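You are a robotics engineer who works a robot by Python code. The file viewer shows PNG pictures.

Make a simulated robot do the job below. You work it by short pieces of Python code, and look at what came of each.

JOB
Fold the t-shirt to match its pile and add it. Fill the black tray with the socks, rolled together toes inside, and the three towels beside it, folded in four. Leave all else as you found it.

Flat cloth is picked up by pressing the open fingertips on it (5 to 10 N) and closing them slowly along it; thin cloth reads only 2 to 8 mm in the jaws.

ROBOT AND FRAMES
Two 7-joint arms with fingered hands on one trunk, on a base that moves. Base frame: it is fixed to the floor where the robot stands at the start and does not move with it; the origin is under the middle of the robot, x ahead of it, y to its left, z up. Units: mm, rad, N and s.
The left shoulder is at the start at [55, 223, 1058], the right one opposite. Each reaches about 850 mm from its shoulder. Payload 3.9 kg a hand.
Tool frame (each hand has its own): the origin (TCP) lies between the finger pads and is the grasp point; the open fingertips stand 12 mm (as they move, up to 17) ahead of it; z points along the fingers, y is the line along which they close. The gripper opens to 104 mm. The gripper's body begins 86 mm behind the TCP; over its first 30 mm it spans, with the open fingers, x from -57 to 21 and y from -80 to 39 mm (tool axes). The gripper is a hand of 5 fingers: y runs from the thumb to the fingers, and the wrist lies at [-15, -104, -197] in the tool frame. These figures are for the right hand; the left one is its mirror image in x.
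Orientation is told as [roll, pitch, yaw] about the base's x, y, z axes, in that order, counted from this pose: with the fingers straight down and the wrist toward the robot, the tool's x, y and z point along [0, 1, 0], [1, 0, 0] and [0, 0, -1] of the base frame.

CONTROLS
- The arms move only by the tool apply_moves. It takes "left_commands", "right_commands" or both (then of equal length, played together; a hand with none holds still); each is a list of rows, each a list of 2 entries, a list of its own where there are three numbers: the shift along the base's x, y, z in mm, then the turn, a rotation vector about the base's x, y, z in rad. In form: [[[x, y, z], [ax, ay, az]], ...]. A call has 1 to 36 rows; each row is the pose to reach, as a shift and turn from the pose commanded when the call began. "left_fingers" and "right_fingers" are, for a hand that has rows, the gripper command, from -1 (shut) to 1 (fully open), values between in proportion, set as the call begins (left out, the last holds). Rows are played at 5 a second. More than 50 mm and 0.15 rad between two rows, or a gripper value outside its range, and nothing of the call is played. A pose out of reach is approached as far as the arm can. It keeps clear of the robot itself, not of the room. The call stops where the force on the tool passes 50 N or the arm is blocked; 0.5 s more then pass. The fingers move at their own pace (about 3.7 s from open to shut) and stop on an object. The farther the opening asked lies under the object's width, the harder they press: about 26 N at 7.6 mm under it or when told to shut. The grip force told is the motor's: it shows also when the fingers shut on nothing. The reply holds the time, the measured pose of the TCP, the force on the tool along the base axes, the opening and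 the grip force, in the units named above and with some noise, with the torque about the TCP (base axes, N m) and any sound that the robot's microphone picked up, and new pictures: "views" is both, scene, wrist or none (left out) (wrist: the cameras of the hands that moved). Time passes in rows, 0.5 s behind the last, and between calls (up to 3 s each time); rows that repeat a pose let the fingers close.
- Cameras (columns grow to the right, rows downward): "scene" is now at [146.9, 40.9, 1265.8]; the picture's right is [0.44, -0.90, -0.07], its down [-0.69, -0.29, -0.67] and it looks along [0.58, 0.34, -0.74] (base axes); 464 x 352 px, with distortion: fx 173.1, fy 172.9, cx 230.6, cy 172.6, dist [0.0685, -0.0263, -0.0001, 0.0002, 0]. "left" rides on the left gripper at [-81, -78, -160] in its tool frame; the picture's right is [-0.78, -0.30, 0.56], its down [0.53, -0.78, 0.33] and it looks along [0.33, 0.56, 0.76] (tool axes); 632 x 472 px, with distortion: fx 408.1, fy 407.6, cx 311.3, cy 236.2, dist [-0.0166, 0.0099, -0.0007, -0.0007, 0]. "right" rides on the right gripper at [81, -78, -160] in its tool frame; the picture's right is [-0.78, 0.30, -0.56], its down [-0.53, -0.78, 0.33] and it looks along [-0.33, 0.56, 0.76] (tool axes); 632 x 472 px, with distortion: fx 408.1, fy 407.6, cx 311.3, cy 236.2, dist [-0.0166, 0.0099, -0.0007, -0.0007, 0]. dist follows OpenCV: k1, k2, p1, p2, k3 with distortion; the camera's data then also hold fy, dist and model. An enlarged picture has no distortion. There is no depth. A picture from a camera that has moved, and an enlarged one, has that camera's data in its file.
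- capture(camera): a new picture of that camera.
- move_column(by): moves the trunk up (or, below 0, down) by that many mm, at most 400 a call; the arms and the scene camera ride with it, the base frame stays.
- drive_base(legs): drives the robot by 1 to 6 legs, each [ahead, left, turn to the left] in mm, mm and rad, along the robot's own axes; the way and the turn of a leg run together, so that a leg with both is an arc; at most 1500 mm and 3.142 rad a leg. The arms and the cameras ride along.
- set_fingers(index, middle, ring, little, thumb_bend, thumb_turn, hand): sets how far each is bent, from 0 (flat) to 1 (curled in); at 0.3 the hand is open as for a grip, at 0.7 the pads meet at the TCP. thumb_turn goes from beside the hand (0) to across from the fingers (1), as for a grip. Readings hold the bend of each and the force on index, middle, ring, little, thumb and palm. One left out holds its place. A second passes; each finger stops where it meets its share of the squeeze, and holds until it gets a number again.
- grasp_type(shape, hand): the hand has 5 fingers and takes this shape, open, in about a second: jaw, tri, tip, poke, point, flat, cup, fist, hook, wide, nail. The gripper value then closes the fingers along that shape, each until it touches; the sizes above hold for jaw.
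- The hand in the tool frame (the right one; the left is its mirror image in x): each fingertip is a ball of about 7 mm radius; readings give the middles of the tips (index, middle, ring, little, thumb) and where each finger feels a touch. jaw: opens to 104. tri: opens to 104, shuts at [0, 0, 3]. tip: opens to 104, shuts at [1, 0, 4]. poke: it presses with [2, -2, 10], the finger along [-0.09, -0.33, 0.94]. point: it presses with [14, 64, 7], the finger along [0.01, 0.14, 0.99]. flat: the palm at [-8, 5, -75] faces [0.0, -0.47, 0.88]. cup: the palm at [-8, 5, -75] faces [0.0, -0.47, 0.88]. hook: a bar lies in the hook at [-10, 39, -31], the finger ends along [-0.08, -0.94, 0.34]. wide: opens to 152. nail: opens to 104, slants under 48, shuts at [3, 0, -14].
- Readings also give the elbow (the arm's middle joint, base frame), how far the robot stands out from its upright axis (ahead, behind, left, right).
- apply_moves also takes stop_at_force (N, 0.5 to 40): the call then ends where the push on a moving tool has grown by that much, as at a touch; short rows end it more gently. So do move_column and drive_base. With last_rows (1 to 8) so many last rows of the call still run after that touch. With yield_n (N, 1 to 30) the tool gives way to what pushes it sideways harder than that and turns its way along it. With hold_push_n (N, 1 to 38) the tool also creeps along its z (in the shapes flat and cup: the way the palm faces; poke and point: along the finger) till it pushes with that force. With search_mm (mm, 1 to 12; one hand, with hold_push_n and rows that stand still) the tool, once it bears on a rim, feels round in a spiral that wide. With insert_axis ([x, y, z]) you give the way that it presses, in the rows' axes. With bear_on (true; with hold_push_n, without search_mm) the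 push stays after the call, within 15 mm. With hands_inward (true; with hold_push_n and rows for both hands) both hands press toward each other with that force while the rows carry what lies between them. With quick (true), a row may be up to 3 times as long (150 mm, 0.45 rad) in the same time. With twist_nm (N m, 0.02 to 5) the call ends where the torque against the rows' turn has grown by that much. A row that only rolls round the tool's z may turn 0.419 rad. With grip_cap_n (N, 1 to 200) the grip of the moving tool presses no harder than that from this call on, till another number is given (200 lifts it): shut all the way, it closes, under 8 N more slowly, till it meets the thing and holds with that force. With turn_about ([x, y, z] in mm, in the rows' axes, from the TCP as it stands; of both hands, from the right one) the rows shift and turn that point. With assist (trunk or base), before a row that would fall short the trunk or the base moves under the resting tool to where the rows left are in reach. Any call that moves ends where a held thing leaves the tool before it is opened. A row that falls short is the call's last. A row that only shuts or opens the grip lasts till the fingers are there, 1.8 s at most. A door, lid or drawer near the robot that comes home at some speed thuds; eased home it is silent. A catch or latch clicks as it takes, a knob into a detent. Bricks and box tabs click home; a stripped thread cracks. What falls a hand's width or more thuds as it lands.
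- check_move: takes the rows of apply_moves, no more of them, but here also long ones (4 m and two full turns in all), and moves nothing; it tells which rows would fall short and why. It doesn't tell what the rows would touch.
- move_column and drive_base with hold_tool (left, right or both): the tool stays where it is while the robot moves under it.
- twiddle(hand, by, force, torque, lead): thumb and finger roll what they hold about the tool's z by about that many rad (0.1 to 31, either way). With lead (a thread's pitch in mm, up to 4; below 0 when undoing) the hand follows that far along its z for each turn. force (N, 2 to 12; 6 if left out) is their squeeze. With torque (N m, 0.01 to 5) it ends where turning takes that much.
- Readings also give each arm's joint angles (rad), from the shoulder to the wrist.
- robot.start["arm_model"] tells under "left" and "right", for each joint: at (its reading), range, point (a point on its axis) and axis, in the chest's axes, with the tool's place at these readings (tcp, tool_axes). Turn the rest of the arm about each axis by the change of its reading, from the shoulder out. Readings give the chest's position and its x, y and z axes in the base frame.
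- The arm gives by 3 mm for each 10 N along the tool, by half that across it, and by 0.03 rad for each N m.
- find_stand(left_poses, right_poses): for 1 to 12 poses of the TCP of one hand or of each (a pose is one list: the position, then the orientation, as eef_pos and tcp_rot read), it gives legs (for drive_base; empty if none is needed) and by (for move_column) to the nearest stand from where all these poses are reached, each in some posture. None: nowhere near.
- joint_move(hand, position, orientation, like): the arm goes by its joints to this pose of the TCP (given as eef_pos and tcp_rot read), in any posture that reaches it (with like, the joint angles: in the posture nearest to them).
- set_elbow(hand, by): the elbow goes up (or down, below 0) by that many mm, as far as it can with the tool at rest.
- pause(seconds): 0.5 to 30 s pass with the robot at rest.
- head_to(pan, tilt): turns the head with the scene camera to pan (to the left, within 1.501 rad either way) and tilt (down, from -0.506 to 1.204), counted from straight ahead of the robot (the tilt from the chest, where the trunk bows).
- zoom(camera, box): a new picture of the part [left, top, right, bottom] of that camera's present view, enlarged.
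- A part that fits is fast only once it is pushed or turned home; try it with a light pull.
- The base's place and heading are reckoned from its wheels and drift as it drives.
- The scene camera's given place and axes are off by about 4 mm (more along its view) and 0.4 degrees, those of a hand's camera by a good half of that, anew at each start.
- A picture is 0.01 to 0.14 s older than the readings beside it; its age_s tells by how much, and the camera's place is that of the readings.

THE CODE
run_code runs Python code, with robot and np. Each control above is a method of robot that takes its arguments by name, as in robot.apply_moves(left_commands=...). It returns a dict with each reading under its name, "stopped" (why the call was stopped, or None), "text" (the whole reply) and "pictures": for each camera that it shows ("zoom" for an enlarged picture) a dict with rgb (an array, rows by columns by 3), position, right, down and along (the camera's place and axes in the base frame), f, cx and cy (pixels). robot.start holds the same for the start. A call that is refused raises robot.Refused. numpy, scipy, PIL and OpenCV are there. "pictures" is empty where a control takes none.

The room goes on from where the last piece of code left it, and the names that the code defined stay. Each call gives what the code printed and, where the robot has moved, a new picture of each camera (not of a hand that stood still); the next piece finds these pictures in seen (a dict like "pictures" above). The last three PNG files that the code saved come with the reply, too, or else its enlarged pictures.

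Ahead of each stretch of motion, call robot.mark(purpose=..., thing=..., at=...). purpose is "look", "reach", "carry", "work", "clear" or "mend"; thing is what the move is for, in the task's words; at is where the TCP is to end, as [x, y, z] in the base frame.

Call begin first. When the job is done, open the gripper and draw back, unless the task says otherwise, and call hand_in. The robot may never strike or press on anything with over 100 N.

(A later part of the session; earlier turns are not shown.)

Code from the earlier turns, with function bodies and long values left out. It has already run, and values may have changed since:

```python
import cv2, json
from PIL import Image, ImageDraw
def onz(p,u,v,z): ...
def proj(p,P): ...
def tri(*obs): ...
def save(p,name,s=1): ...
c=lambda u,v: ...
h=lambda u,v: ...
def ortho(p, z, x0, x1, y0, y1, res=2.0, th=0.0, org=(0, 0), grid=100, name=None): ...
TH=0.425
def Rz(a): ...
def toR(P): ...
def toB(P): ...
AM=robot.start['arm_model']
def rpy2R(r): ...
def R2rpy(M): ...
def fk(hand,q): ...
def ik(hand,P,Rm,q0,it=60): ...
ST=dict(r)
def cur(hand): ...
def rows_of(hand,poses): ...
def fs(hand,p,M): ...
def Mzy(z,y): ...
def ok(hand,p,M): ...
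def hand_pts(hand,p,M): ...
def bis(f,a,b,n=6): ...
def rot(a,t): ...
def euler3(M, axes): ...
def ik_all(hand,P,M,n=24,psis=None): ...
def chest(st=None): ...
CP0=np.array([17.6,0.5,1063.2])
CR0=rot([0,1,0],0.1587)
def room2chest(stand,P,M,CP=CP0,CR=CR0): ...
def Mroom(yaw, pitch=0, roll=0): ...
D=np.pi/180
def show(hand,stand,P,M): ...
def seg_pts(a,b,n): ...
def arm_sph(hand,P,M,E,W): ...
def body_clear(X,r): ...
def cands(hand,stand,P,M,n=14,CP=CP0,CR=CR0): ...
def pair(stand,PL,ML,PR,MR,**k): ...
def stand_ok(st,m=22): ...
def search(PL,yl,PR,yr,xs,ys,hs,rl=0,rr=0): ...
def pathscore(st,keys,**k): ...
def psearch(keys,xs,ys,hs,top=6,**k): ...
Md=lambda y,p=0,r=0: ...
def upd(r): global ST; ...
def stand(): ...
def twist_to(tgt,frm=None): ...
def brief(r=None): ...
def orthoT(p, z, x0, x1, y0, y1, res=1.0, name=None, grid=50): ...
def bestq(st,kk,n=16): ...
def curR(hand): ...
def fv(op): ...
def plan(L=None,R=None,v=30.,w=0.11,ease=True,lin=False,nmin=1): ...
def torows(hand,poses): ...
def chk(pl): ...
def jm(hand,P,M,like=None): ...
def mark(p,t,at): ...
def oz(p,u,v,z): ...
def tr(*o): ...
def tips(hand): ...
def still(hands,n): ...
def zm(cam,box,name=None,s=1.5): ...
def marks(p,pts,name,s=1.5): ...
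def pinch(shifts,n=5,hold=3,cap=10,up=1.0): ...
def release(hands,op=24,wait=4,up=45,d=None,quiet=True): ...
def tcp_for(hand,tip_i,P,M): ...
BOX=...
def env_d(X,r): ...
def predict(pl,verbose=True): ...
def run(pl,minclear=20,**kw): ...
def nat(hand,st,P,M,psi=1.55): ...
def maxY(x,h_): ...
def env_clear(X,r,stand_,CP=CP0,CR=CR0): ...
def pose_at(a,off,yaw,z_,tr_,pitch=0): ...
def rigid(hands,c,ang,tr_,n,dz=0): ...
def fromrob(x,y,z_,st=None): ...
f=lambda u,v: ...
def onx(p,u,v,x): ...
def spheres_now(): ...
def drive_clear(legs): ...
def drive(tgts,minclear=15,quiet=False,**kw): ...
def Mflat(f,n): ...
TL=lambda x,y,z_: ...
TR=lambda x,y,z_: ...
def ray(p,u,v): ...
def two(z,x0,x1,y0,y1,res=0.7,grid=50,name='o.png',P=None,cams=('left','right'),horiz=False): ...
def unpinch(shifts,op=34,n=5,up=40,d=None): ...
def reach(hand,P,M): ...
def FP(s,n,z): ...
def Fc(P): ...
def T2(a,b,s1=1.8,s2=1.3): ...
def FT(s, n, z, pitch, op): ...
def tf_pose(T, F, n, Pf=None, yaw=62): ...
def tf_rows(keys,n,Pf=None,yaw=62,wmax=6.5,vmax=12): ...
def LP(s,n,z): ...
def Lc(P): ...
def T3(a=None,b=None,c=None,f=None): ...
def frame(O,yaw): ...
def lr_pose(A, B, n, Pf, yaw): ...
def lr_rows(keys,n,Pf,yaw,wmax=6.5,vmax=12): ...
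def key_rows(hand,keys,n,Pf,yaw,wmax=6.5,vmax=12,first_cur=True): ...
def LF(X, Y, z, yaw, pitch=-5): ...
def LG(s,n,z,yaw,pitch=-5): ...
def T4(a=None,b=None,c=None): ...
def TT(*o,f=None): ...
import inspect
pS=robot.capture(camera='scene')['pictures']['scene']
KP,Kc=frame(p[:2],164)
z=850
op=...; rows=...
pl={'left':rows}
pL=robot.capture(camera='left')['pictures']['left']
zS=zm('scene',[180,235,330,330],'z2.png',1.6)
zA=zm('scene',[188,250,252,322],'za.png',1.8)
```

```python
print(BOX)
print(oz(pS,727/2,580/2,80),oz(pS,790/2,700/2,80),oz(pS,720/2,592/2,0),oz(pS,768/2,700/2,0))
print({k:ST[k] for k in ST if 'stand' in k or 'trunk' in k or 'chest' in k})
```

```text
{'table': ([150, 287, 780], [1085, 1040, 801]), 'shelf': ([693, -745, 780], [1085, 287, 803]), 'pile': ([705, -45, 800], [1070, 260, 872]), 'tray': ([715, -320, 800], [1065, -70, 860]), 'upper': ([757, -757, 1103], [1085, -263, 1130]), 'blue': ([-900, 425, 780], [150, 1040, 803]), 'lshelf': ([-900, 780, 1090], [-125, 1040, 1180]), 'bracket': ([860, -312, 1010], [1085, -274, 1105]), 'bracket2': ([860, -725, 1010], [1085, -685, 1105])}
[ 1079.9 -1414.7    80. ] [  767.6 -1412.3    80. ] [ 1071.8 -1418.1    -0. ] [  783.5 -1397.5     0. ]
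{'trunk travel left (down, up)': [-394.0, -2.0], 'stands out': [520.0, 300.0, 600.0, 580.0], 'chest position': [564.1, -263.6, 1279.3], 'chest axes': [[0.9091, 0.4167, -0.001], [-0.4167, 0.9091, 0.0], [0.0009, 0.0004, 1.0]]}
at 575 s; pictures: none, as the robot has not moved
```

```python
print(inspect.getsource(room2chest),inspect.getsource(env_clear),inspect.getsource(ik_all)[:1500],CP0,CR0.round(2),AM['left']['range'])
x,y,h=ST['robot x, y, heading'];CPt=Rz(-h)@(np.array(ST['chest position'])-[x,y,0]);print(CPt)
def towel_keys(Yc=-520,S=135):
    K=[((735,-580,813),Md(-22,20),(750,-705,813),Md(22,20)),
       ((697,-565,806),Md(-22,40),(697,-725,806),Md(22,40)),
       ((697,-360,806),Md(-22,40),(697,-510,806),Md(22,40)),
       ((685,Yc+S,1000),Md(-22,45),(685,Yc-S,1000),Md(22,45)),
       ((700,Yc+S,1185),Md(-22,50),(700,Yc-S,1185),Md(22,50)),
       ((1000,Yc+S,1280),Md(-22,50),(1000,Yc-S,1280),Md(22,50)),
       ((810,Yc+S,1148),Md(-22,38),(810,Yc-S,1148),Md(22,38))]
    return [tuple(np.array(a,float) if i%2==0 else a for i,a in enumerate(k)) for k in K]
def left_keys(Yc=-520):
    return [((875,Yc-145,1143),Md(-90,-10)),((875,Yc,1290),Md(-90,15)),((875,Yc+135,1150),Md(-90,38)),((875,Yc-5,1145),Md(-90,-10)),((720,-190,980),Md(-20,15)),((880,-190,835),Md(-15,0))]
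import time;t0=time.time()
for st in [(250,-520,0),(300,-520,0),(280,-420,-12),(300,-350,-22),(260,-350,-22),(330,-280,-30)]:
    s_=(st[0],st[1],st[2]*D)
    a=pathscore(s_,towel_keys(),CP=CPt)
    b=[round((cands('left',s_,np.array(P,float),M,n=10,CP=CPt) or [(-999,)])[0][0]) for P,M in left_keys()]
    print(st,a,b,round(time.time()-t0))
```

```text
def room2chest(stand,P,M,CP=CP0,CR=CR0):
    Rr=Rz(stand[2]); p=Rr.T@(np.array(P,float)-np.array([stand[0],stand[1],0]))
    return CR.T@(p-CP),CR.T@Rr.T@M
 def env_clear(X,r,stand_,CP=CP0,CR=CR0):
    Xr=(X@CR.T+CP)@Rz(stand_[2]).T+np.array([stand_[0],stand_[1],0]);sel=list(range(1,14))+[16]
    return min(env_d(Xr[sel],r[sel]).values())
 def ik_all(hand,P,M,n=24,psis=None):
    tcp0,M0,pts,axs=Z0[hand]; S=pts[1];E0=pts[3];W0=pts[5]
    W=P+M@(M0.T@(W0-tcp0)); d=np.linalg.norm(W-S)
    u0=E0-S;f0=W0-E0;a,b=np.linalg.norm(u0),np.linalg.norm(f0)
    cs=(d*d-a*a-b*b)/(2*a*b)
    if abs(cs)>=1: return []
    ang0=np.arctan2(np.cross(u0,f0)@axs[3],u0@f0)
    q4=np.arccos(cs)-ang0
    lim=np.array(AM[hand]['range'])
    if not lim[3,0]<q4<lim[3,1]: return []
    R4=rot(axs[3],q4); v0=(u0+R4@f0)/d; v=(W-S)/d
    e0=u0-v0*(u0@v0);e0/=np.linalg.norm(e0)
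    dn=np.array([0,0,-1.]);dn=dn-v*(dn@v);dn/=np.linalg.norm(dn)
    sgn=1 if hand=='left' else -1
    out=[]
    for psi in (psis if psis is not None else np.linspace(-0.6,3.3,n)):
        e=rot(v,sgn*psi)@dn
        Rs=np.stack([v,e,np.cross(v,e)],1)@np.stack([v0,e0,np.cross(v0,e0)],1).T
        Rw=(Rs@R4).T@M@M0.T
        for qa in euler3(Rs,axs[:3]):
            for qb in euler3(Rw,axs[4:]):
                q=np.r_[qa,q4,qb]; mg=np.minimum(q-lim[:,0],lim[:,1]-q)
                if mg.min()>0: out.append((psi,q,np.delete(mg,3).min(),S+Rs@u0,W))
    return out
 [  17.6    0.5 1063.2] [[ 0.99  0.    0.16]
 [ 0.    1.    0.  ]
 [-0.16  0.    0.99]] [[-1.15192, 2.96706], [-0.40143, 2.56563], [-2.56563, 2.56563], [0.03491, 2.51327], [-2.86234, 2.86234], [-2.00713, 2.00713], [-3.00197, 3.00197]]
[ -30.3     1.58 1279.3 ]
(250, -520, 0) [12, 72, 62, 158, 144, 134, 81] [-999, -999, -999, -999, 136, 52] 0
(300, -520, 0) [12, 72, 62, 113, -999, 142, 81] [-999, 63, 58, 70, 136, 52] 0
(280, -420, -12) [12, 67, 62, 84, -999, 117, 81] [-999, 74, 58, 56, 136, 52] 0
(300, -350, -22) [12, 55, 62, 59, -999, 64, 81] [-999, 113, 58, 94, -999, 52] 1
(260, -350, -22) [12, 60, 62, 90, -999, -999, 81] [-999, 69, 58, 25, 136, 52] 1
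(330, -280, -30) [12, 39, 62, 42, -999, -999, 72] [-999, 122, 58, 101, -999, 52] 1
at 575 s; pictures: none, as the robot has not moved
```

```python
def sc1(hand,st,P,M,n=40):
    c=cands(hand,(st[0],st[1],st[2]*D),np.array(P,float),M,n=n,CP=CPt)
    return round(c[0][0]) if c else None
for st in [(250,-520,0),(300,-520,0),(360,-520,0),(300,-400,-15),(360,-350,-25)]:
    print(st)
    for Y in (-660,-520,-380,-290):
        print('  Y',Y,'L-90:',[sc1('left',st,(875,Y,1145),Md(-90,p_)) for p_ in (-10,0,10,20,38)],' L-75:',[sc1('left',st,(875,Y,1145),Md(-75,p_)) for p_ in (-10,0,10,20,38)],
              ' R90:',[sc1('right',st,(875,Y,1145),Md(90,p_)) for p_ in (-10,0,10,20,38)])
```

```text
(250, -520, 0)
  Y -660 L-90: [None, None, None, None, None]  L-75: [None, None, None, 44, 49]  R90: [None, None, None, None, None]
  Y -520 L-90: [None, None, None, None, None]  L-75: [None, 49, 79, 92, 49]  R90: [None, None, None, None, None]
  Y -380 L-90: [None, None, None, None, None]  L-75: [49, 71, 85, 92, 54]  R90: [None, None, None, None, None]
  Y -290 L-90: [None, None, None, None, None]  L-75: [36, 51, 59, 62, 56]  R90: [None, None, None, None, None]
(300, -520, 0)
  Y -660 L-90: [None, None, 31, 59, 49]  L-75: [None, 50, 74, 86, 49]  R90: [102, 104, 104, 93, 63]
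  Y -520 L-90: [73, 88, 99, 92, 49]  L-75: [87, 102, 110, 92, 49]  R90: [72, 88, 99, 92, 49]
  Y -380 L-90: [102, 104, 104, 92, 55]  L-75: [122, 125, 110, 92, 54]  R90: [None, None, 29, 59, 49]
  Y -290 L-90: [95, 90, 83, 73, 47]  L-75: [118, 123, 125, 119, 109]  R90: [None, None, None, None, None]
(360, -520, 0)
  Y -660 L-90: [47, 69, 81, 91, 49]  L-75: [59, 76, 89, 92, 49]  R90: [135, 125, 110, 93, 63]
  Y -520 L-90: [100, 111, 110, 92, 49]  L-75: [105, 118, 110, 92, 49]  R90: [103, 114, 110, 92, 49]
  Y -380 L-90: [132, 125, 110, 92, 55]  L-75: [135, 125, 110, 92, 54]  R90: [46, 71, 83, 92, 49]
  Y -290 L-90: [126, 130, 125, 119, 110]  L-75: [135, 130, 125, 119, 109]  R90: [None, None, 32, 56, 49]
(300, -400, -15)
  Y -660 L-90: [None, None, 35, 71, 49]  L-75: [None, 42, 78, 92, 49]  R90: [None, None, None, None, None]
  Y -520 L-90: [92, 106, 110, 92, 49]  L-75: [98, 113, 110, 92, 49]  R90: [None, None, None, None, None]
  Y -380 L-90: [135, 125, 110, 92, 55]  L-75: [135, 125, 110, 92, 54]  R90: [None, None, None, None, None]
  Y -290 L-90: [135, 130, 125, 119, 110]  L-75: [135, 130, 125, 119, 109]  R90: [None, None, None, None, None]
(360, -350, -25)
  Y -660 L-90: [48, 80, 95, 92, 49]  L-75: [67, 85, 99, 92, 49]  R90: [None, None, None, None, None]
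  Y -520 L-90: [119, 125, 110, 92, 49]  L-75: [122, 125, 110, 92, 49]  R90: [37, 34, 26, 5, None]
  Y -380 L-90: [135, 125, 110, 92, 55]  L-75: [135, 125, 110, 92, 54]  R90: [None, 11, 30, 43, 49]
  Y -290 L-90: [135, 130, 125, 119, 110]  L-75: [135, 130, 125, 119, 109]  R90: [None, None, None, None, 20]
at 575 s; pictures: none, as the robot has not moved
```

```python
def sc2(st,L,ML,R,MR,n=24):
    return round(pair((st[0],st[1],st[2]*D),np.array(L,float),ML,np.array(R,float),MR,n=n,CP=CPt)[0])
Yc=-510;S=132
for sx in (310,335,355):
    st=(sx,-500,0);print(st)
    for (X,Z) in [(690,950),(695,1080),(705,1170),(740,1190),(800,1200),(1000,1280),(810,1148)]:
        print('  ',X,Z,[(yw,p_,sc2(st,(X,Yc+S,Z),Md(-yw,p_),(X,Yc-S,Z),Md(yw,p_))) for yw,p_ in ((30,20),(30,40),(45,20),(45,40),(60,30))])
print(sc2((335,-500,0),(715,-570,800),Md(-30,20),(730,-720,800),Md(30,20)),sc2((335,-500,0),(697,-570,806),Md(-30,40),(697,-720,806),Md(30,40)))
print(drive_clear([twist_to((335,-500,0))]))
```

```text
(310, -500, 0)
   690 950 [(30, 20, 120), (30, 40, 132), (45, 20, 99), (45, 40, 138), (60, 30, 90)]
   695 1080 [(30, 20, 128), (30, 40, -999), (45, 20, 108), (45, 40, 116), (60, 30, 83)]
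   705 1170 [(30, 20, 128), (30, 40, -999), (45, 20, 132), (45, 40, 118), (60, 30, 132)]
   740 1190 [(30, 20, 160), (30, 40, 138), (45, 20, 158), (45, 40, 131), (60, 30, 131)]
   800 1200 [(30, 20, 154), (30, 40, 120), (45, 20, 149), (45, 40, 109), (60, 30, 125)]
   1000 1280 [(30, 20, 121), (30, 40, 145), (45, 20, 88), (45, 40, 130), (60, 30, 48)]
   810 1148 [(30, 20, 101), (30, 40, 72), (45, 20, 96), (45, 40, 57), (60, 30, 73)]
(335, -500, 0)
   690 950 [(30, 20, 120), (30, 40, 109), (45, 20, 99), (45, 40, 119), (60, 30, 90)]
   695 1080 [(30, 20, -999), (30, 40, -999), (45, 20, 108), (45, 40, 98), (60, 30, 83)]
   705 1170 [(30, 20, -999), (30, 40, -999), (45, 20, 107), (45, 40, -999), (60, 30, 125)]
   740 1190 [(30, 20, 135), (30, 40, -999), (45, 20, 139), (45, 40, 124), (60, 30, 131)]
   800 1200 [(30, 20, 154), (30, 40, 120), (45, 20, 149), (45, 40, 109), (60, 30, 125)]
   1000 1280 [(30, 20, 128), (30, 40, 152), (45, 20, 106), (45, 40, 130), (60, 30, 89)]
   810 1148 [(30, 20, 101), (30, 40, 72), (45, 20, 96), (45, 40, 57), (60, 30, 73)]
(355, -500, 0)
   690 950 [(30, 20, 104), (30, 40, 92), (45, 20, 99), (45, 40, 102), (60, 30, 90)]
   695 1080 [(30, 20, -999), (30, 40, -999), (45, 20, -999), (45, 40, -999), (60, 30, 83)]
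   705 1170 [(30, 20, -999), (30, 40, -999), (45, 20, 87), (45, 40, -999), (60, 30, 107)]
   740 1190 [(30, 20, 115), (30, 40, -999), (45, 20, 119), (45, 40, 105), (60, 30, 131)]
   800 1200 [(30, 20, 154), (30, 40, 120), (45, 20, 149), (45, 40, 109), (60, 30, 125)]
   1000 1280 [(30, 20, 128), (30, 40, 157), (45, 20, 106), (45, 40, 130), (60, 30, 89)]
   810 1148 [(30, 20, 101), (30, 40, 72), (45, 20, 96), (45, 40, 57), (60, 30, 73)]
79 86
{('left', 'tray'): (41, 29)}
at 575 s; pictures: none, as the robot has not moved
```

```python
ML=Md(-30,20);MR=Md(30,20)
def tcp_fromF(F,M,op): return np.array(F,float)-M@np.array([0,(op+14.6)/2,3.8])
PLpre=tcp_fromF((728,-588,850),ML,70);PRpre=tcp_fromF((742,-704,850),MR,70);print(PLpre,PRpre)
mark('reach','blue towel',PRpre)
r=drive((320,-500,0))
pl=plan(L=[((705,-215,935),Md(-22,20)),((675,-400,915),ML),((680,-520,880),ML),(PLpre,ML)],
        R=[((700,-810,1215),Md(62,12)),((675,-790,1070),Md(52,18)),((685,-745,920),Md(36,20)),(PRpre,MR)],v=40)
print(len(pl['left']),chk(pl));predict(pl)
```

```text
[ 692.45 -567.48  839.1 ] [ 706.45 -724.52  839.1 ]
drive clearance {('left', 'tray'): (41, 29)}
['stops so far: 2, the hardest at 82 N']
L [ 789.1 -157.2  920.1] ypr [-16.  19.  -0.] F [ 0.1  0.5 -0.3] open 37.7 grip 0.0 ff [0.1, 0.1, 0.0, 0.1, 0.1, 0.1] q [ 0.9   1.33 -1.47  1.86  0.13 -0.3   1.27] elb [ 408.   38. 1220.]
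R [ 765.1 -798.8 1254.6] ypr [70.  8. -0.] F [ 0.2 -0.1 -0.5] open 43.3 grip 0.1 ff [0.0, 0.1, 0.1, 0.0, 0.0, 0.0] q [ 1.55  1.14 -1.03  1.56  2.08 -1.5  -0.68] elb [  483. -1012.  1287.]
stand 323 -500 -0.2 chest z 1279.3 t 576.9
15 ['every row is in reach']
pred left {} elbow end [ 516. -174. 1029.] q [ 0.63  0.38 -1.54  1.83 -0.29 -1.01  1.27]
pred right {} elbow end [  372. -1008.  1120.] q [ 0.18  1.1  -0.93  1.95 -0.1  -0.31  1.04]
at 577 s; pictures: scene, right, left
```

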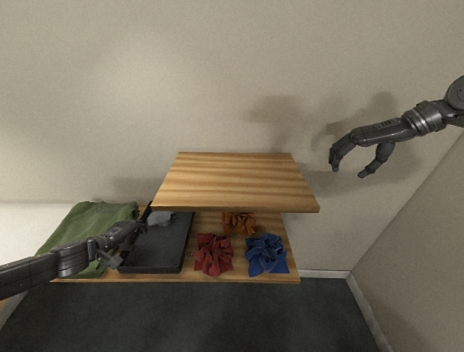

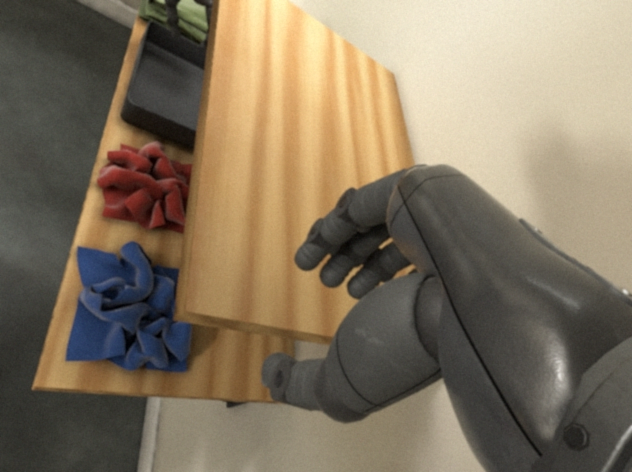

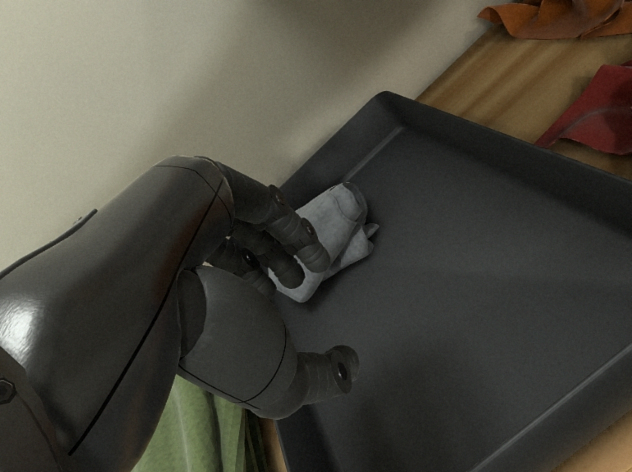

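```python
mark('reach','blue towel',PRpre)
r=run(pl,lf=70,rf=70)
def caps(*c): return [robot.capture(camera=k)['pictures'][k] for k in c]
pL,pR=caps('left','right')
a=ortho(pL,804,660,860,-680,-500,res=0.35,th=TH,grid=20);b=ortho(pR,804,660,860,-790,-610,res=0.35,th=TH,grid=20)
Image.fromarray(np.hstack([a,b])).save('o.png');print(tips('left'),tips('right'))
```

```text
["left joints allow a turn about the tool's z of: [3.142, -1.396]", "right joints allow a turn about the tool's z of: [2.618, -4.887]", 'stops so far: 2, the hardest at 82 N']
L [ 692.7 -567.8  841.9] ypr [-30.  20.   0.] F [ 0.1  0.4 -0.1] open 70.7 grip 0.1 ff [0.1, 0.1, 0.0, 0.1, 0.0, 0.1] q [ 0.65  0.38 -1.55  1.84 -0.28 -1.03  1.28] elb [ 520. -174. 1032.]
R [ 706.9 -724.4  842.3] ypr [30. 20. -0.] F [-0.1  0.4 -0.4] open 70.3 grip 0.0 ff [0.0, 0.0, 0.1, 0.0, 0.1, 0.0] q [ 0.22  1.12 -0.98  1.95 -0.16 -0.31  1.12] elb [  376. -1009.  1128.]
stand 323 -500 -0.2 chest z 1279.4 t 581.6
[[ 724.8 -593.7  851.9]
 [ 732.9 -578.5  852.7]
 [ 740.7 -562.9  856.1]
 [ 746.1 -549.5  868.8]
 [ 658.6 -548.1  824.7]] [[ 739.2 -698.9  852.9]
 [ 747.5 -713.4  853.1]
 [ 756.5 -728.8  856.1]
 [ 757.5 -744.1  867.5]
 [ 672.5 -744.4  825.1]]
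at 582 s; pictures: scene, right, left, o.png
```

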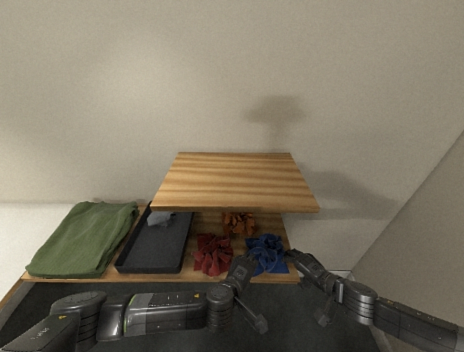

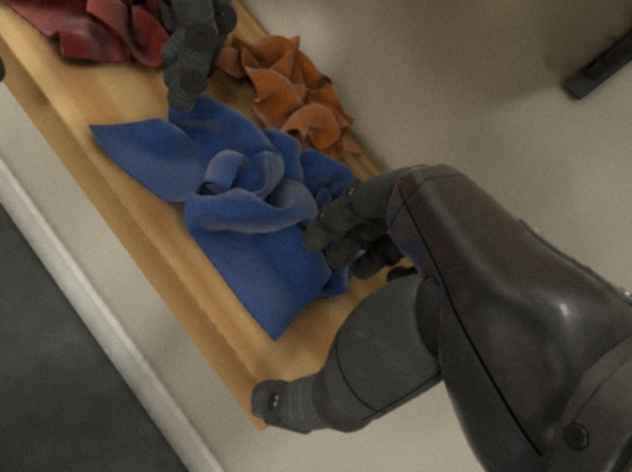

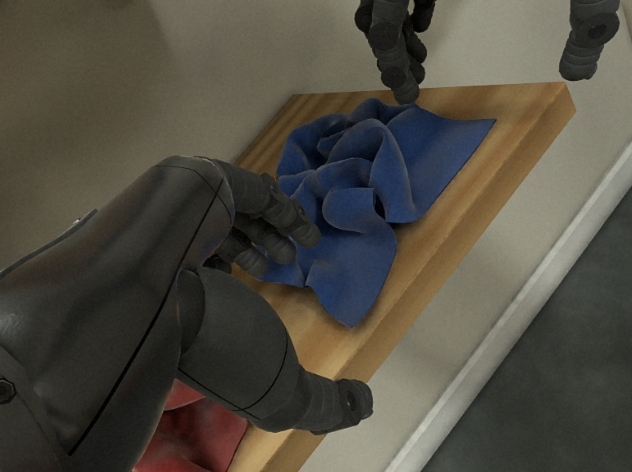

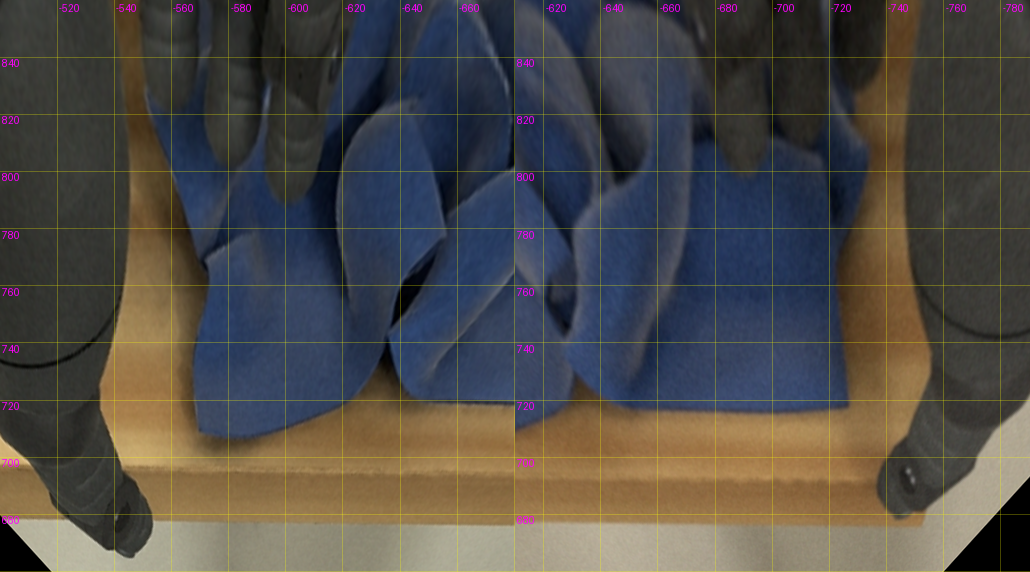

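```python
print('FL',tr((pL,352,328),(pR,90,126)),'FR',tr((pL,497,119),(pR,275,340)))
for z_ in (799,801,803): print(z_,oz(pL,566,82,z_),oz(pL,400,285,z_),oz(pL,345,368,z_),oz(pR,200,292,z_),oz(pR,60,110,z_))
marks(pL,[toB(np.array([x,y,801.])) for x in (697,) for y in range(-750,-500,25)],'m.png') if False else None
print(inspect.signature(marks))
a=ortho(pL,801,670,770,-770,-520,res=0.25,th=TH,grid=10);b=ortho(pR,801,670,770,-770,-520,res=0.25,th=TH,grid=10)
Image.fromarray(np.vstack([a,b])).save('o.png')
```

```text
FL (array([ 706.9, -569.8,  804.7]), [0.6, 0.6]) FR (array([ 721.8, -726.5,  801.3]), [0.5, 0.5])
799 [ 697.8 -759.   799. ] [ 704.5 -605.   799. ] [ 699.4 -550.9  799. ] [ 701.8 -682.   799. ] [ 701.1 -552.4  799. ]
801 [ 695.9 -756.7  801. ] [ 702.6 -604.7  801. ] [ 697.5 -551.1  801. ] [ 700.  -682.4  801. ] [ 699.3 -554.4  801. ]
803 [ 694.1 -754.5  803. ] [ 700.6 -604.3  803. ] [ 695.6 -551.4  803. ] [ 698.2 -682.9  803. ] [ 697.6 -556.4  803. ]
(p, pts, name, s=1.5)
at 582 s; pictures: o.png
```

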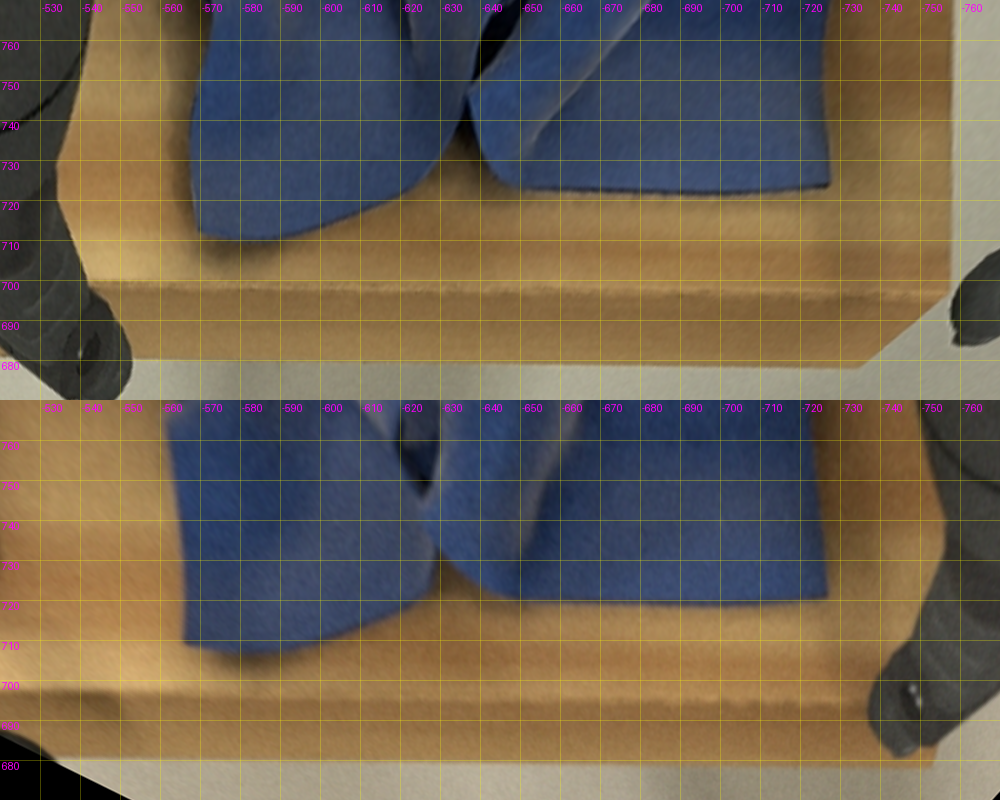

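```python
def tcp_fromF(F,M,op,zt=4.4): return np.array(F,float)-M@np.array([0,(op+14.6)/2,zt])
def Fnow(h):
    p,M=curR(h);t=np.array(ST[h+'_fingertips']);return p+M@np.array([0,(t[0,1]+t[1,1])/2,(t[0,2]+t[1,2])/2])
YW={'left':-30,'right':30};OP=62
FT={'left':np.array([733,-593,813.5]),'right':np.array([745,-702,813.5])}
mark('reach','blue towel',tcp_fromF(FT['right'],MR,OP))
pl=plan(L=[(tcp_fromF(FT['left'],ML,OP),ML)],R=[(tcp_fromF(FT['right'],MR,OP),MR)],v=14)
r=run(pl,lf=OP,rf=OP,quiet=True,minclear=10)
print(Fnow('left'),Fnow('right'),ST['left_ft_force'],ST['right_ft_force'])
def slide_rows(xend,p0=20,p1=38,n=7,wait=2,hands=('left','right'),op=None):
    pl={}
    for h in hands:
        p,M=curR(h);F=Fnow(h);off=M.T@(F-p);u=np.array([np.cos(YW[h]*D),np.sin(YW[h]*D),0]);L=(F[0]-xend)/u[0]
        rows=[(p,M)]*wait
        for i in range(1,n+1):
            f=i/n;f=f*f*(3-2*f)*.5+.5*f;Mi=Md(YW[h],p0+(p1-p0)*f);rows.append((F-u*L*f-Mi@off,Mi))
        pl[h]=rows
    return pl
mark('work','blue towel',[690,-730,800])
r=run(slide_rows(704),hold_push_n=3,force=True)
print(Fnow('left'),Fnow('right'))
```

```text
[ 733.23 -592.56  814.12] [ 744.67 -701.79  813.02] [0.6, 0.3, 0.0] [-0.4, 0.5, -0.1]
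["left joints allow a turn about the tool's z of: [2.094, -1.396]", "right joints allow a turn about the tool's z of: [1.396, -4.014]", 'stops so far: 2, the hardest at 82 N']
L [ 678.8 -561.6  785.9] ypr [-30.  38.   0.] F [ 1.4 -0.5  3.7] open 63.6 grip 0.0 ff [0.0, 0.1, 0.0, 0.0, 0.0, 0.1] q [ 0.37  0.38 -1.51  1.57 -1.11 -0.8   1.78] elb [ 446. -172.  990.]
R [ 677.6 -739.7  785.9] ypr [30. 39. -0.] F [0.6 1.7 3.1] open 63.6 grip 0.2 ff [0.0, 0.0, 0.1, 0.1, 0.1, 0.0] q [-0.39  0.6  -0.2   1.63 -0.53  0.33  0.93] elb [ 247. -903. 1020.]
stand 323 -500 -0.2 chest z 1279.4 t 585.3
[ 707.54 -578.18  806.94] [ 706.39 -723.25  807.84]
at 586 s; pictures: scene, right, left
```

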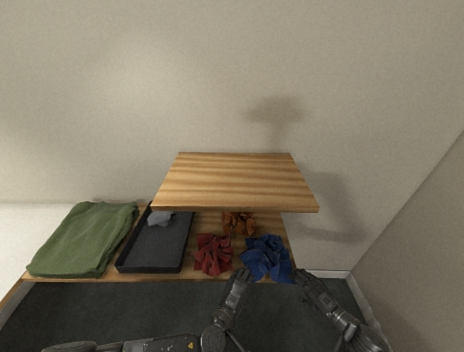

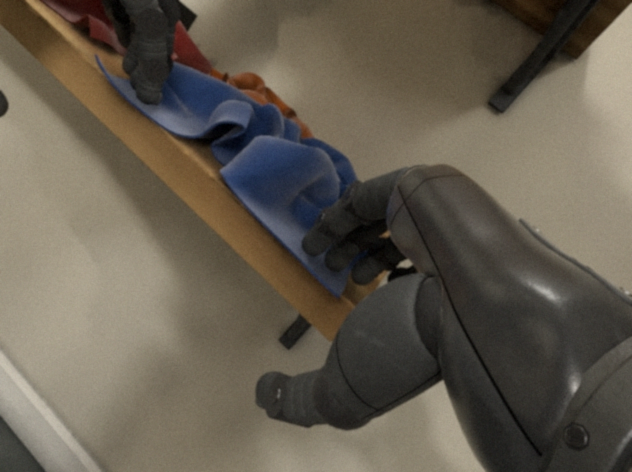

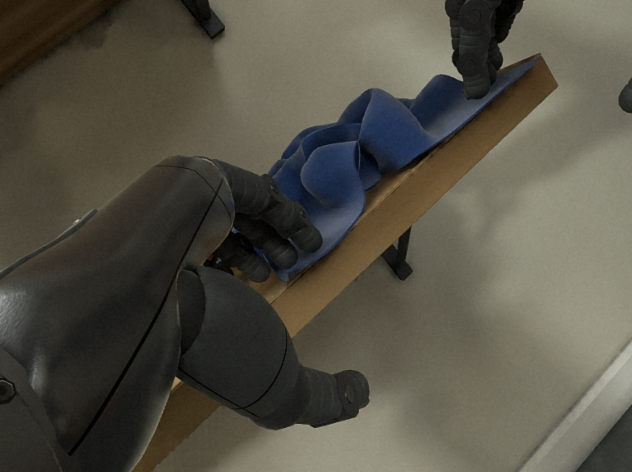

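```python
pL,pR=caps('left','right')
z1=zm('left',[220,170,400,320]);z2=zm('right',[250,170,420,330]);z3=zm('right',[70,20,230,160]);z4=zm('left',[420,20,580,160])
def mosaic(ps,name,h=420,cols=2):
    ims=[cv2.resize(p['rgb'] if isinstance(p,dict) else p,(int(h*4/3),h),interpolation=cv2.INTER_AREA) for p in ps]
    while len(ims)%cols: ims.append(np.zeros_like(ims[0]))
    Image.fromarray(np.vstack([np.hstack(ims[i:i+cols]) for i in range(0,len(ims),cols)])).save(name)
mosaic([z1,z2,z3,z4],'m.png')
print('FL',tr((pL,285,280),(pR,97,56)),'FR',tr((pL,538,55),(pR,339,296)));print(tips('left'),tips('right'))
```

```text
FL (array([ 689.2, -558.7,  806. ]), [0.1, 0.1]) FR (array([ 687.4, -746.4,  801.2]), [1.5, 1.5])
[[ 704.3 -583.2  806.9]
 [ 713.1 -569.2  806.9]
 [ 719.4 -552.1  809.3]
 [ 721.2 -537.3  820.1]
 [ 653.8 -547.   758.7]] [[ 703.8 -718.3  807.7]
 [ 711.5 -732.8  808. ]
 [ 717.5 -747.7  809.4]
 [ 719.3 -765.2  820.4]
 [ 653.  -754.6  759.7]]
at 586 s; pictures: m.png
```

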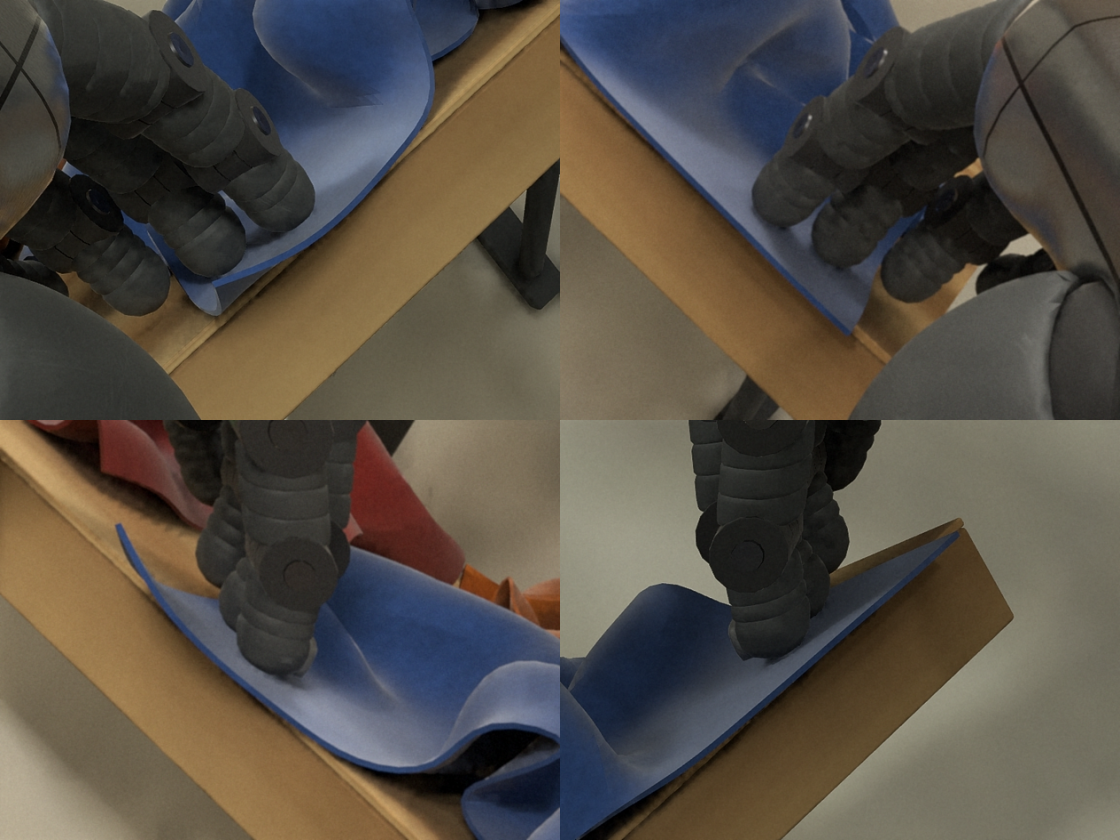

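```python
def close_rows(hands,xend,p1=41,hold=3,zup=1.8):
    pl={};N=int(np.ceil(max(ST[h+'_opening'] for h in hands)/5.6))
    for h in hands:
        p,M=curR(h);F=Fnow(h);op0=ST[h+'_opening'];p0=np.degrees(np.arcsin(M[2,1]));u=np.array([np.cos(YW[h]*D),np.sin(YW[h]*D),0]);L=(F[0]-xend)/u[0]
        rows=[]
        for i in range(1,N+1):
            op=max(0,op0-5.6*i);f=1-op/op0;Mi=Md(YW[h],p0+(p1-p0)*f)
            Fi=F-u*L*f+[0,0,-0.4+(zup+.4)*np.clip((f-.8)/.2,0,1)]
            rows.append((tcp_fromF(Fi,Mi,op,zt=4.4-.6*f),Mi))
        pl[h]=rows+[(rows[-1][0]-u*1+[0,0,1],Mi)]*hold
    return pl
pl=close_rows(['left','right'],697.5)
mark('work','blue towel',pl['right'][-1][0])
r=run(pl,lf=0,rf=0,grip_cap_n=15,force=True)
pL,pR=caps('left','right')
z1=zm('left',[220,190,400,340]);z2=zm('right',[230,190,400,340]);z3=zm('right',[60,20,240,170]);z4=zm('left',[400,20,580,170]);mosaic([z1,z2,z3,z4],'m.png')
```

```text
["left joints allow a turn about the tool's z of: [2.094, -1.396]", "right joints allow a turn about the tool's z of: [1.396, -4.014]", 'stops so far: 2, the hardest at 82 N']
L [ 689.5 -567.7  808.6] ypr [-30.  41.   0.] F [0.7 0.8 4.2] open 0.0 grip 14.5 ff [0.1, 0.0, 0.1, 0.0, 0.0, 0.0] q [ 0.39  0.38 -1.49  1.61 -1.11 -0.81  1.76] elb [ 450. -173.  992.]
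R [ 690.3 -732.7  809.6] ypr [30. 41. -0.] F [0.3 0.7 3.3] open 0.0 grip 15.7 ff [0.0, 0.1, 0.0, 0.0, 0.4, 0.0] q [-0.37  0.62 -0.21  1.68 -0.51  0.31  0.94] elb [ 252. -908. 1022.]
stand 323 -500 -0.2 chest z 1279.4 t 589.1
at 590 s; pictures: scene, right, left, m.png
```

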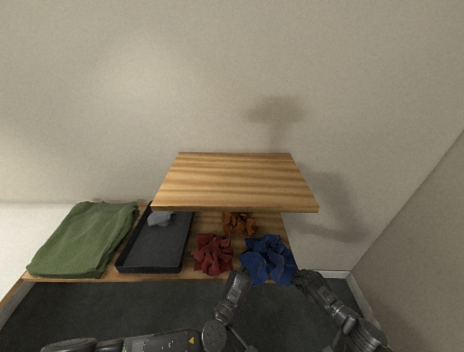

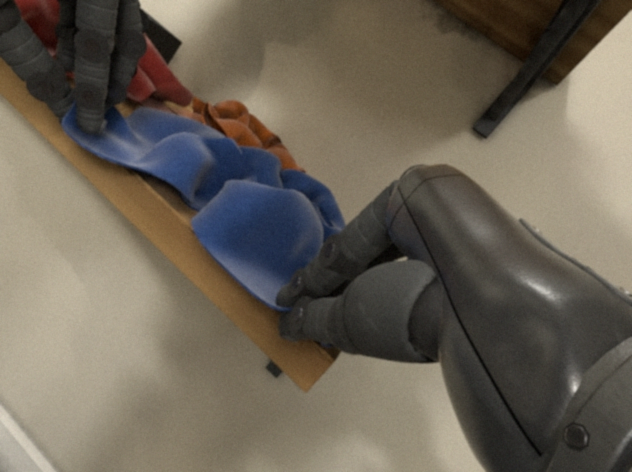

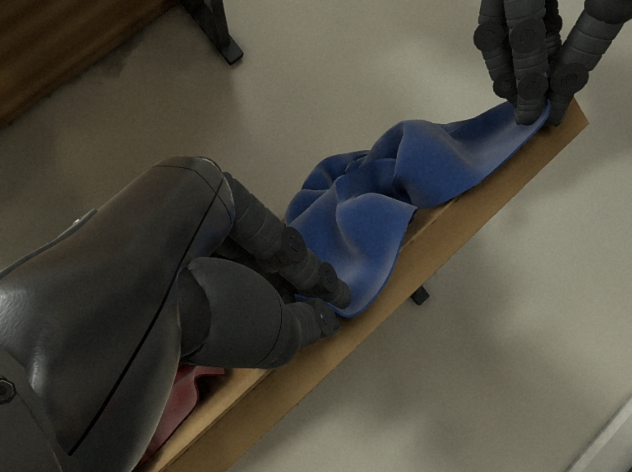

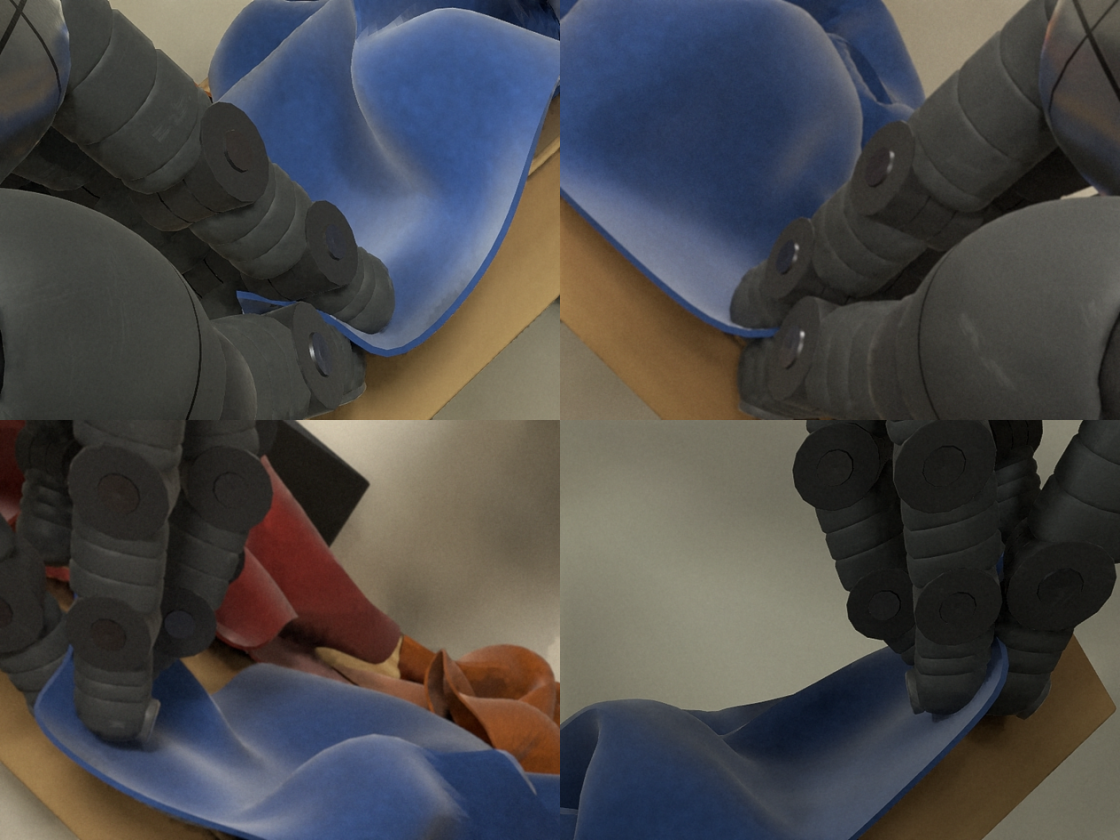

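```python
pl=plan(L=[((684,-560,850),Md(-31,40)),((680,-535,980),Md(-38,32)),((688,-518,1130),Md(-45,25))],
        R=[((684,-737,850),Md(31,40)),((680,-748,980),Md(38,32)),((688,-752,1130),Md(45,25))],v=32)
print(len(pl['left']),chk(pl));predict(pl)
mark('work','blue towel',pl['right'][-1][0])
r=run(pl)
pS,pL,pR=caps('scene','left','right');z=zm('scene',[190,190,330,310],'z.png',1.6)
```

```text
12 ['every row is in reach']
pred left {} elbow end [ 582.  -86. 1199.] q [ 1.24  0.68 -1.29  2.41  0.57 -1.11  1.  ]
pred right {} elbow end [  317. -1052.  1258.] q [-1.    1.46  0.98  2.3   1.77 -0.53 -0.3 ]
["left joints allow a turn about the tool's z of: [4.014, -0.873]", "right joints allow a turn about the tool's z of: [0.524, -3.316]", 'stops so far: 2, the hardest at 82 N']
L [ 688.7 -518.5 1128.1] ypr [-44.  25.  -0.] F [ 0.3 -0.1 -0.2] open 0.0 grip 14.9 ff [0.0, 0.1, 0.1, 0.0, 0.0, 0.0] q [ 1.24  0.68 -1.3   2.41  0.57 -1.13  1.01] elb [ 586.  -86. 1197.]
R [ 688.5 -752.5 1127.7] ypr [45. 25.  0.] F [ 0.1  0.3 -0.8] open 0.0 grip 15.1 ff [0.1, 0.0, 0.0, 0.0, 0.0, 0.0] q [-0.66  1.4   0.68  2.3   1.73 -0.61 -0.28] elb [  317. -1047.  1237.]
stand 323 -500 -0.2 chest z 1279.3 t 594.2
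at 597 s; pictures: scene, right, left, z.png
```

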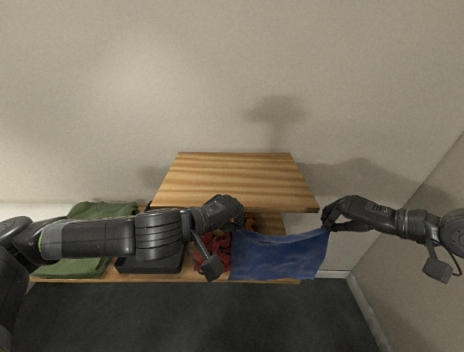

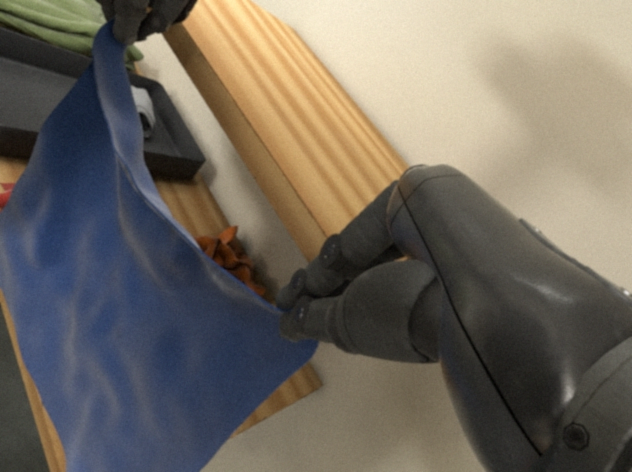

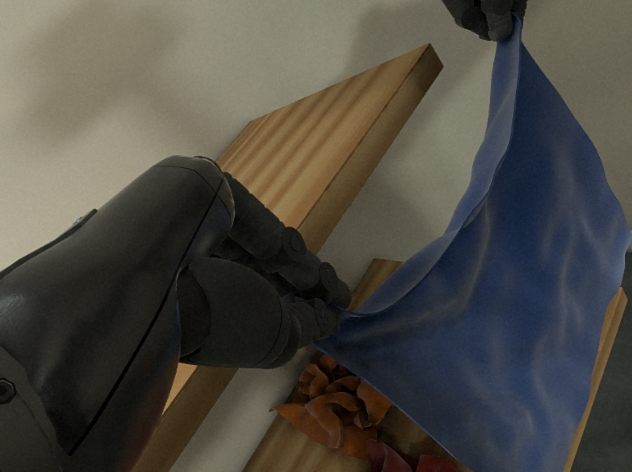

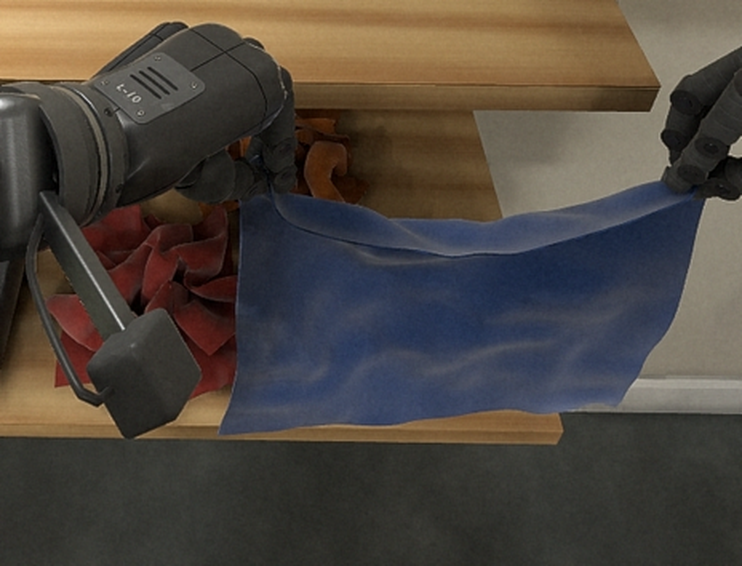

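```python
for X_ in (675,690,705): print(X_,onx(z,220/1.6,433/1.6,X_),onx(z,622/1.6,404/1.6,X_),onx(z,240/1.6,197/1.6,X_),onx(z,703/1.6,198/1.6,X_))
print('BR',tr((z,622/1.6,404/1.6),(pL,630,228)),'BL',tr((z,220/1.6,433/1.6),(pR,0,215)))
# top edge arc: intersect left/right camera curves
eL=[(345,313),(380,312),(405,296),(435,265),(470,220),(495,180),(512,140),(518,90),(521,40)]
eS=[(272,200),(285,222),(320,238),(400,252),(470,257),(540,246),(620,225),(680,200)]
from scipy.interpolate import interp1d
eSd=interp1d(np.linspace(0,1,len(eS)),np.array(eS)/1.6,axis=0)(np.linspace(0,1,120))
C=[]
for u,v in eL:
    b=min((tr((pL,u,v),(z,a,c)) for a,c in eSd),key=lambda t:sum(t[1]));C.append(b[0]);print(b)
C=np.array(C);print(np.linalg.norm(np.diff(C,axis=0),axis=1).sum())
```

```text
675 [ 675.  -490.7  862.8] [ 675.  -763.3  905.7] [ 675.  -503.6 1131. ] [ 675.  -745.8 1130.1]
690 [ 690.  -490.2  827.7] [ 690.  -777.6  872.9] [ 690.  -503.8 1110.5] [ 690.  -759.2 1109.6]
705 [ 705.  -489.7  792.5] [ 705.  -792.   840.1] [ 705. -504. 1090.] [ 705.  -772.7 1089. ]
BR (array([ 677.6, -768.7,  889.8]), [4.2, 4.2]) BL (array([ 672.6, -490.9,  888.8]), [8.0, 8.0])
(array([ 676.3, -521.3, 1124.5]), [0.1, 0.1])
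(array([ 672.3, -532. , 1110.1]), [0.1, 0.1])
(array([ 669. , -545.5, 1104.5]), [0.2, 0.2])
(array([ 669. , -570. , 1096.6]), [0.3, 0.3])
(array([ 669.1, -606.9, 1088.7]), [0.1, 0.1])
(array([ 688.9, -664.5, 1062.4]), [0.0, 0.0])
(array([ 669.6, -668.1, 1091.2]), [2.5, 2.5])
(array([ 642.2, -650.8, 1133.9]), [2.0, 2.0])
(array([ 647.6, -682.6, 1141.9]), [0.9, 0.9])
284.87758297482975
at 597 s; pictures: none, as the robot has not moved
```

```python
def two_plan(keys,v=30,**k):
    # keys: (X,Yc,Z,spacing,yaw,pitch)
    return plan(L=[((X,Yc+S/2,Z),Md(-yw,p_)) for X,Yc,Z,S,yw,p_ in keys],R=[((X,Yc-S/2,Z),Md(yw,p_)) for X,Yc,Z,S,yw,p_ in keys],v=v,**k)
pl=two_plan([(700,-560,1175,244,45,24),(735,-512,1188,246,44,25),(830,-510,1188,246,38,30),(925,-510,1205,246,34,34),(985,-510,1265,246,30,38)],v=26)
print(len(pl['left']),chk(pl));predict(pl)
mark('work','blue towel',pl['right'][-1][0])
r=run(pl)
pS,pL,pR=caps('scene','left','right');z=zm('scene',[150,100,330,235],'z.png',1.6)
```

```text
19 ['every row is in reach']
pred left {} elbow end [ 595.  -86. 1264.] q [ 1.48  0.69 -1.19  1.49  1.05 -0.63  0.41]
pred right {} elbow end [ 567. -914. 1406.] q [-1.03  2.48  0.97  1.48  0.94 -0.14  1.1 ]
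["left joints allow a turn about the tool's z of: [0.175, -2.793]", "right joints allow a turn about the tool's z of: [0.873, -0.175]", 'stops so far: 2, the hardest at 82 N']
L [ 984.5 -386.3 1263.9] ypr [-30.  38.   0.] F [ 0.4 -0.1  0. ] open 0.0 grip 15.6 ff [0.0, 0.1, 0.0, 0.1, 0.1, 0.1] q [ 1.48  0.69 -1.18  1.5   1.05 -0.64  0.41] elb [ 596.  -82. 1263.]
R [ 984.7 -632.7 1263.9] ypr [30. 38. -0.] F [-0.2  0.8 -0.7] open 0.0 grip 15.1 ff [0.0, 0.0, 0.0, 0.0, 0.0, 0.1] q [-1.    2.48  0.91  1.5   0.84 -0.11  1.22] elb [ 563. -909. 1415.]
stand 323 -500 -0.2 chest z 1279.4 t 602.6
at 603 s; pictures: scene, right, left, z.png
```

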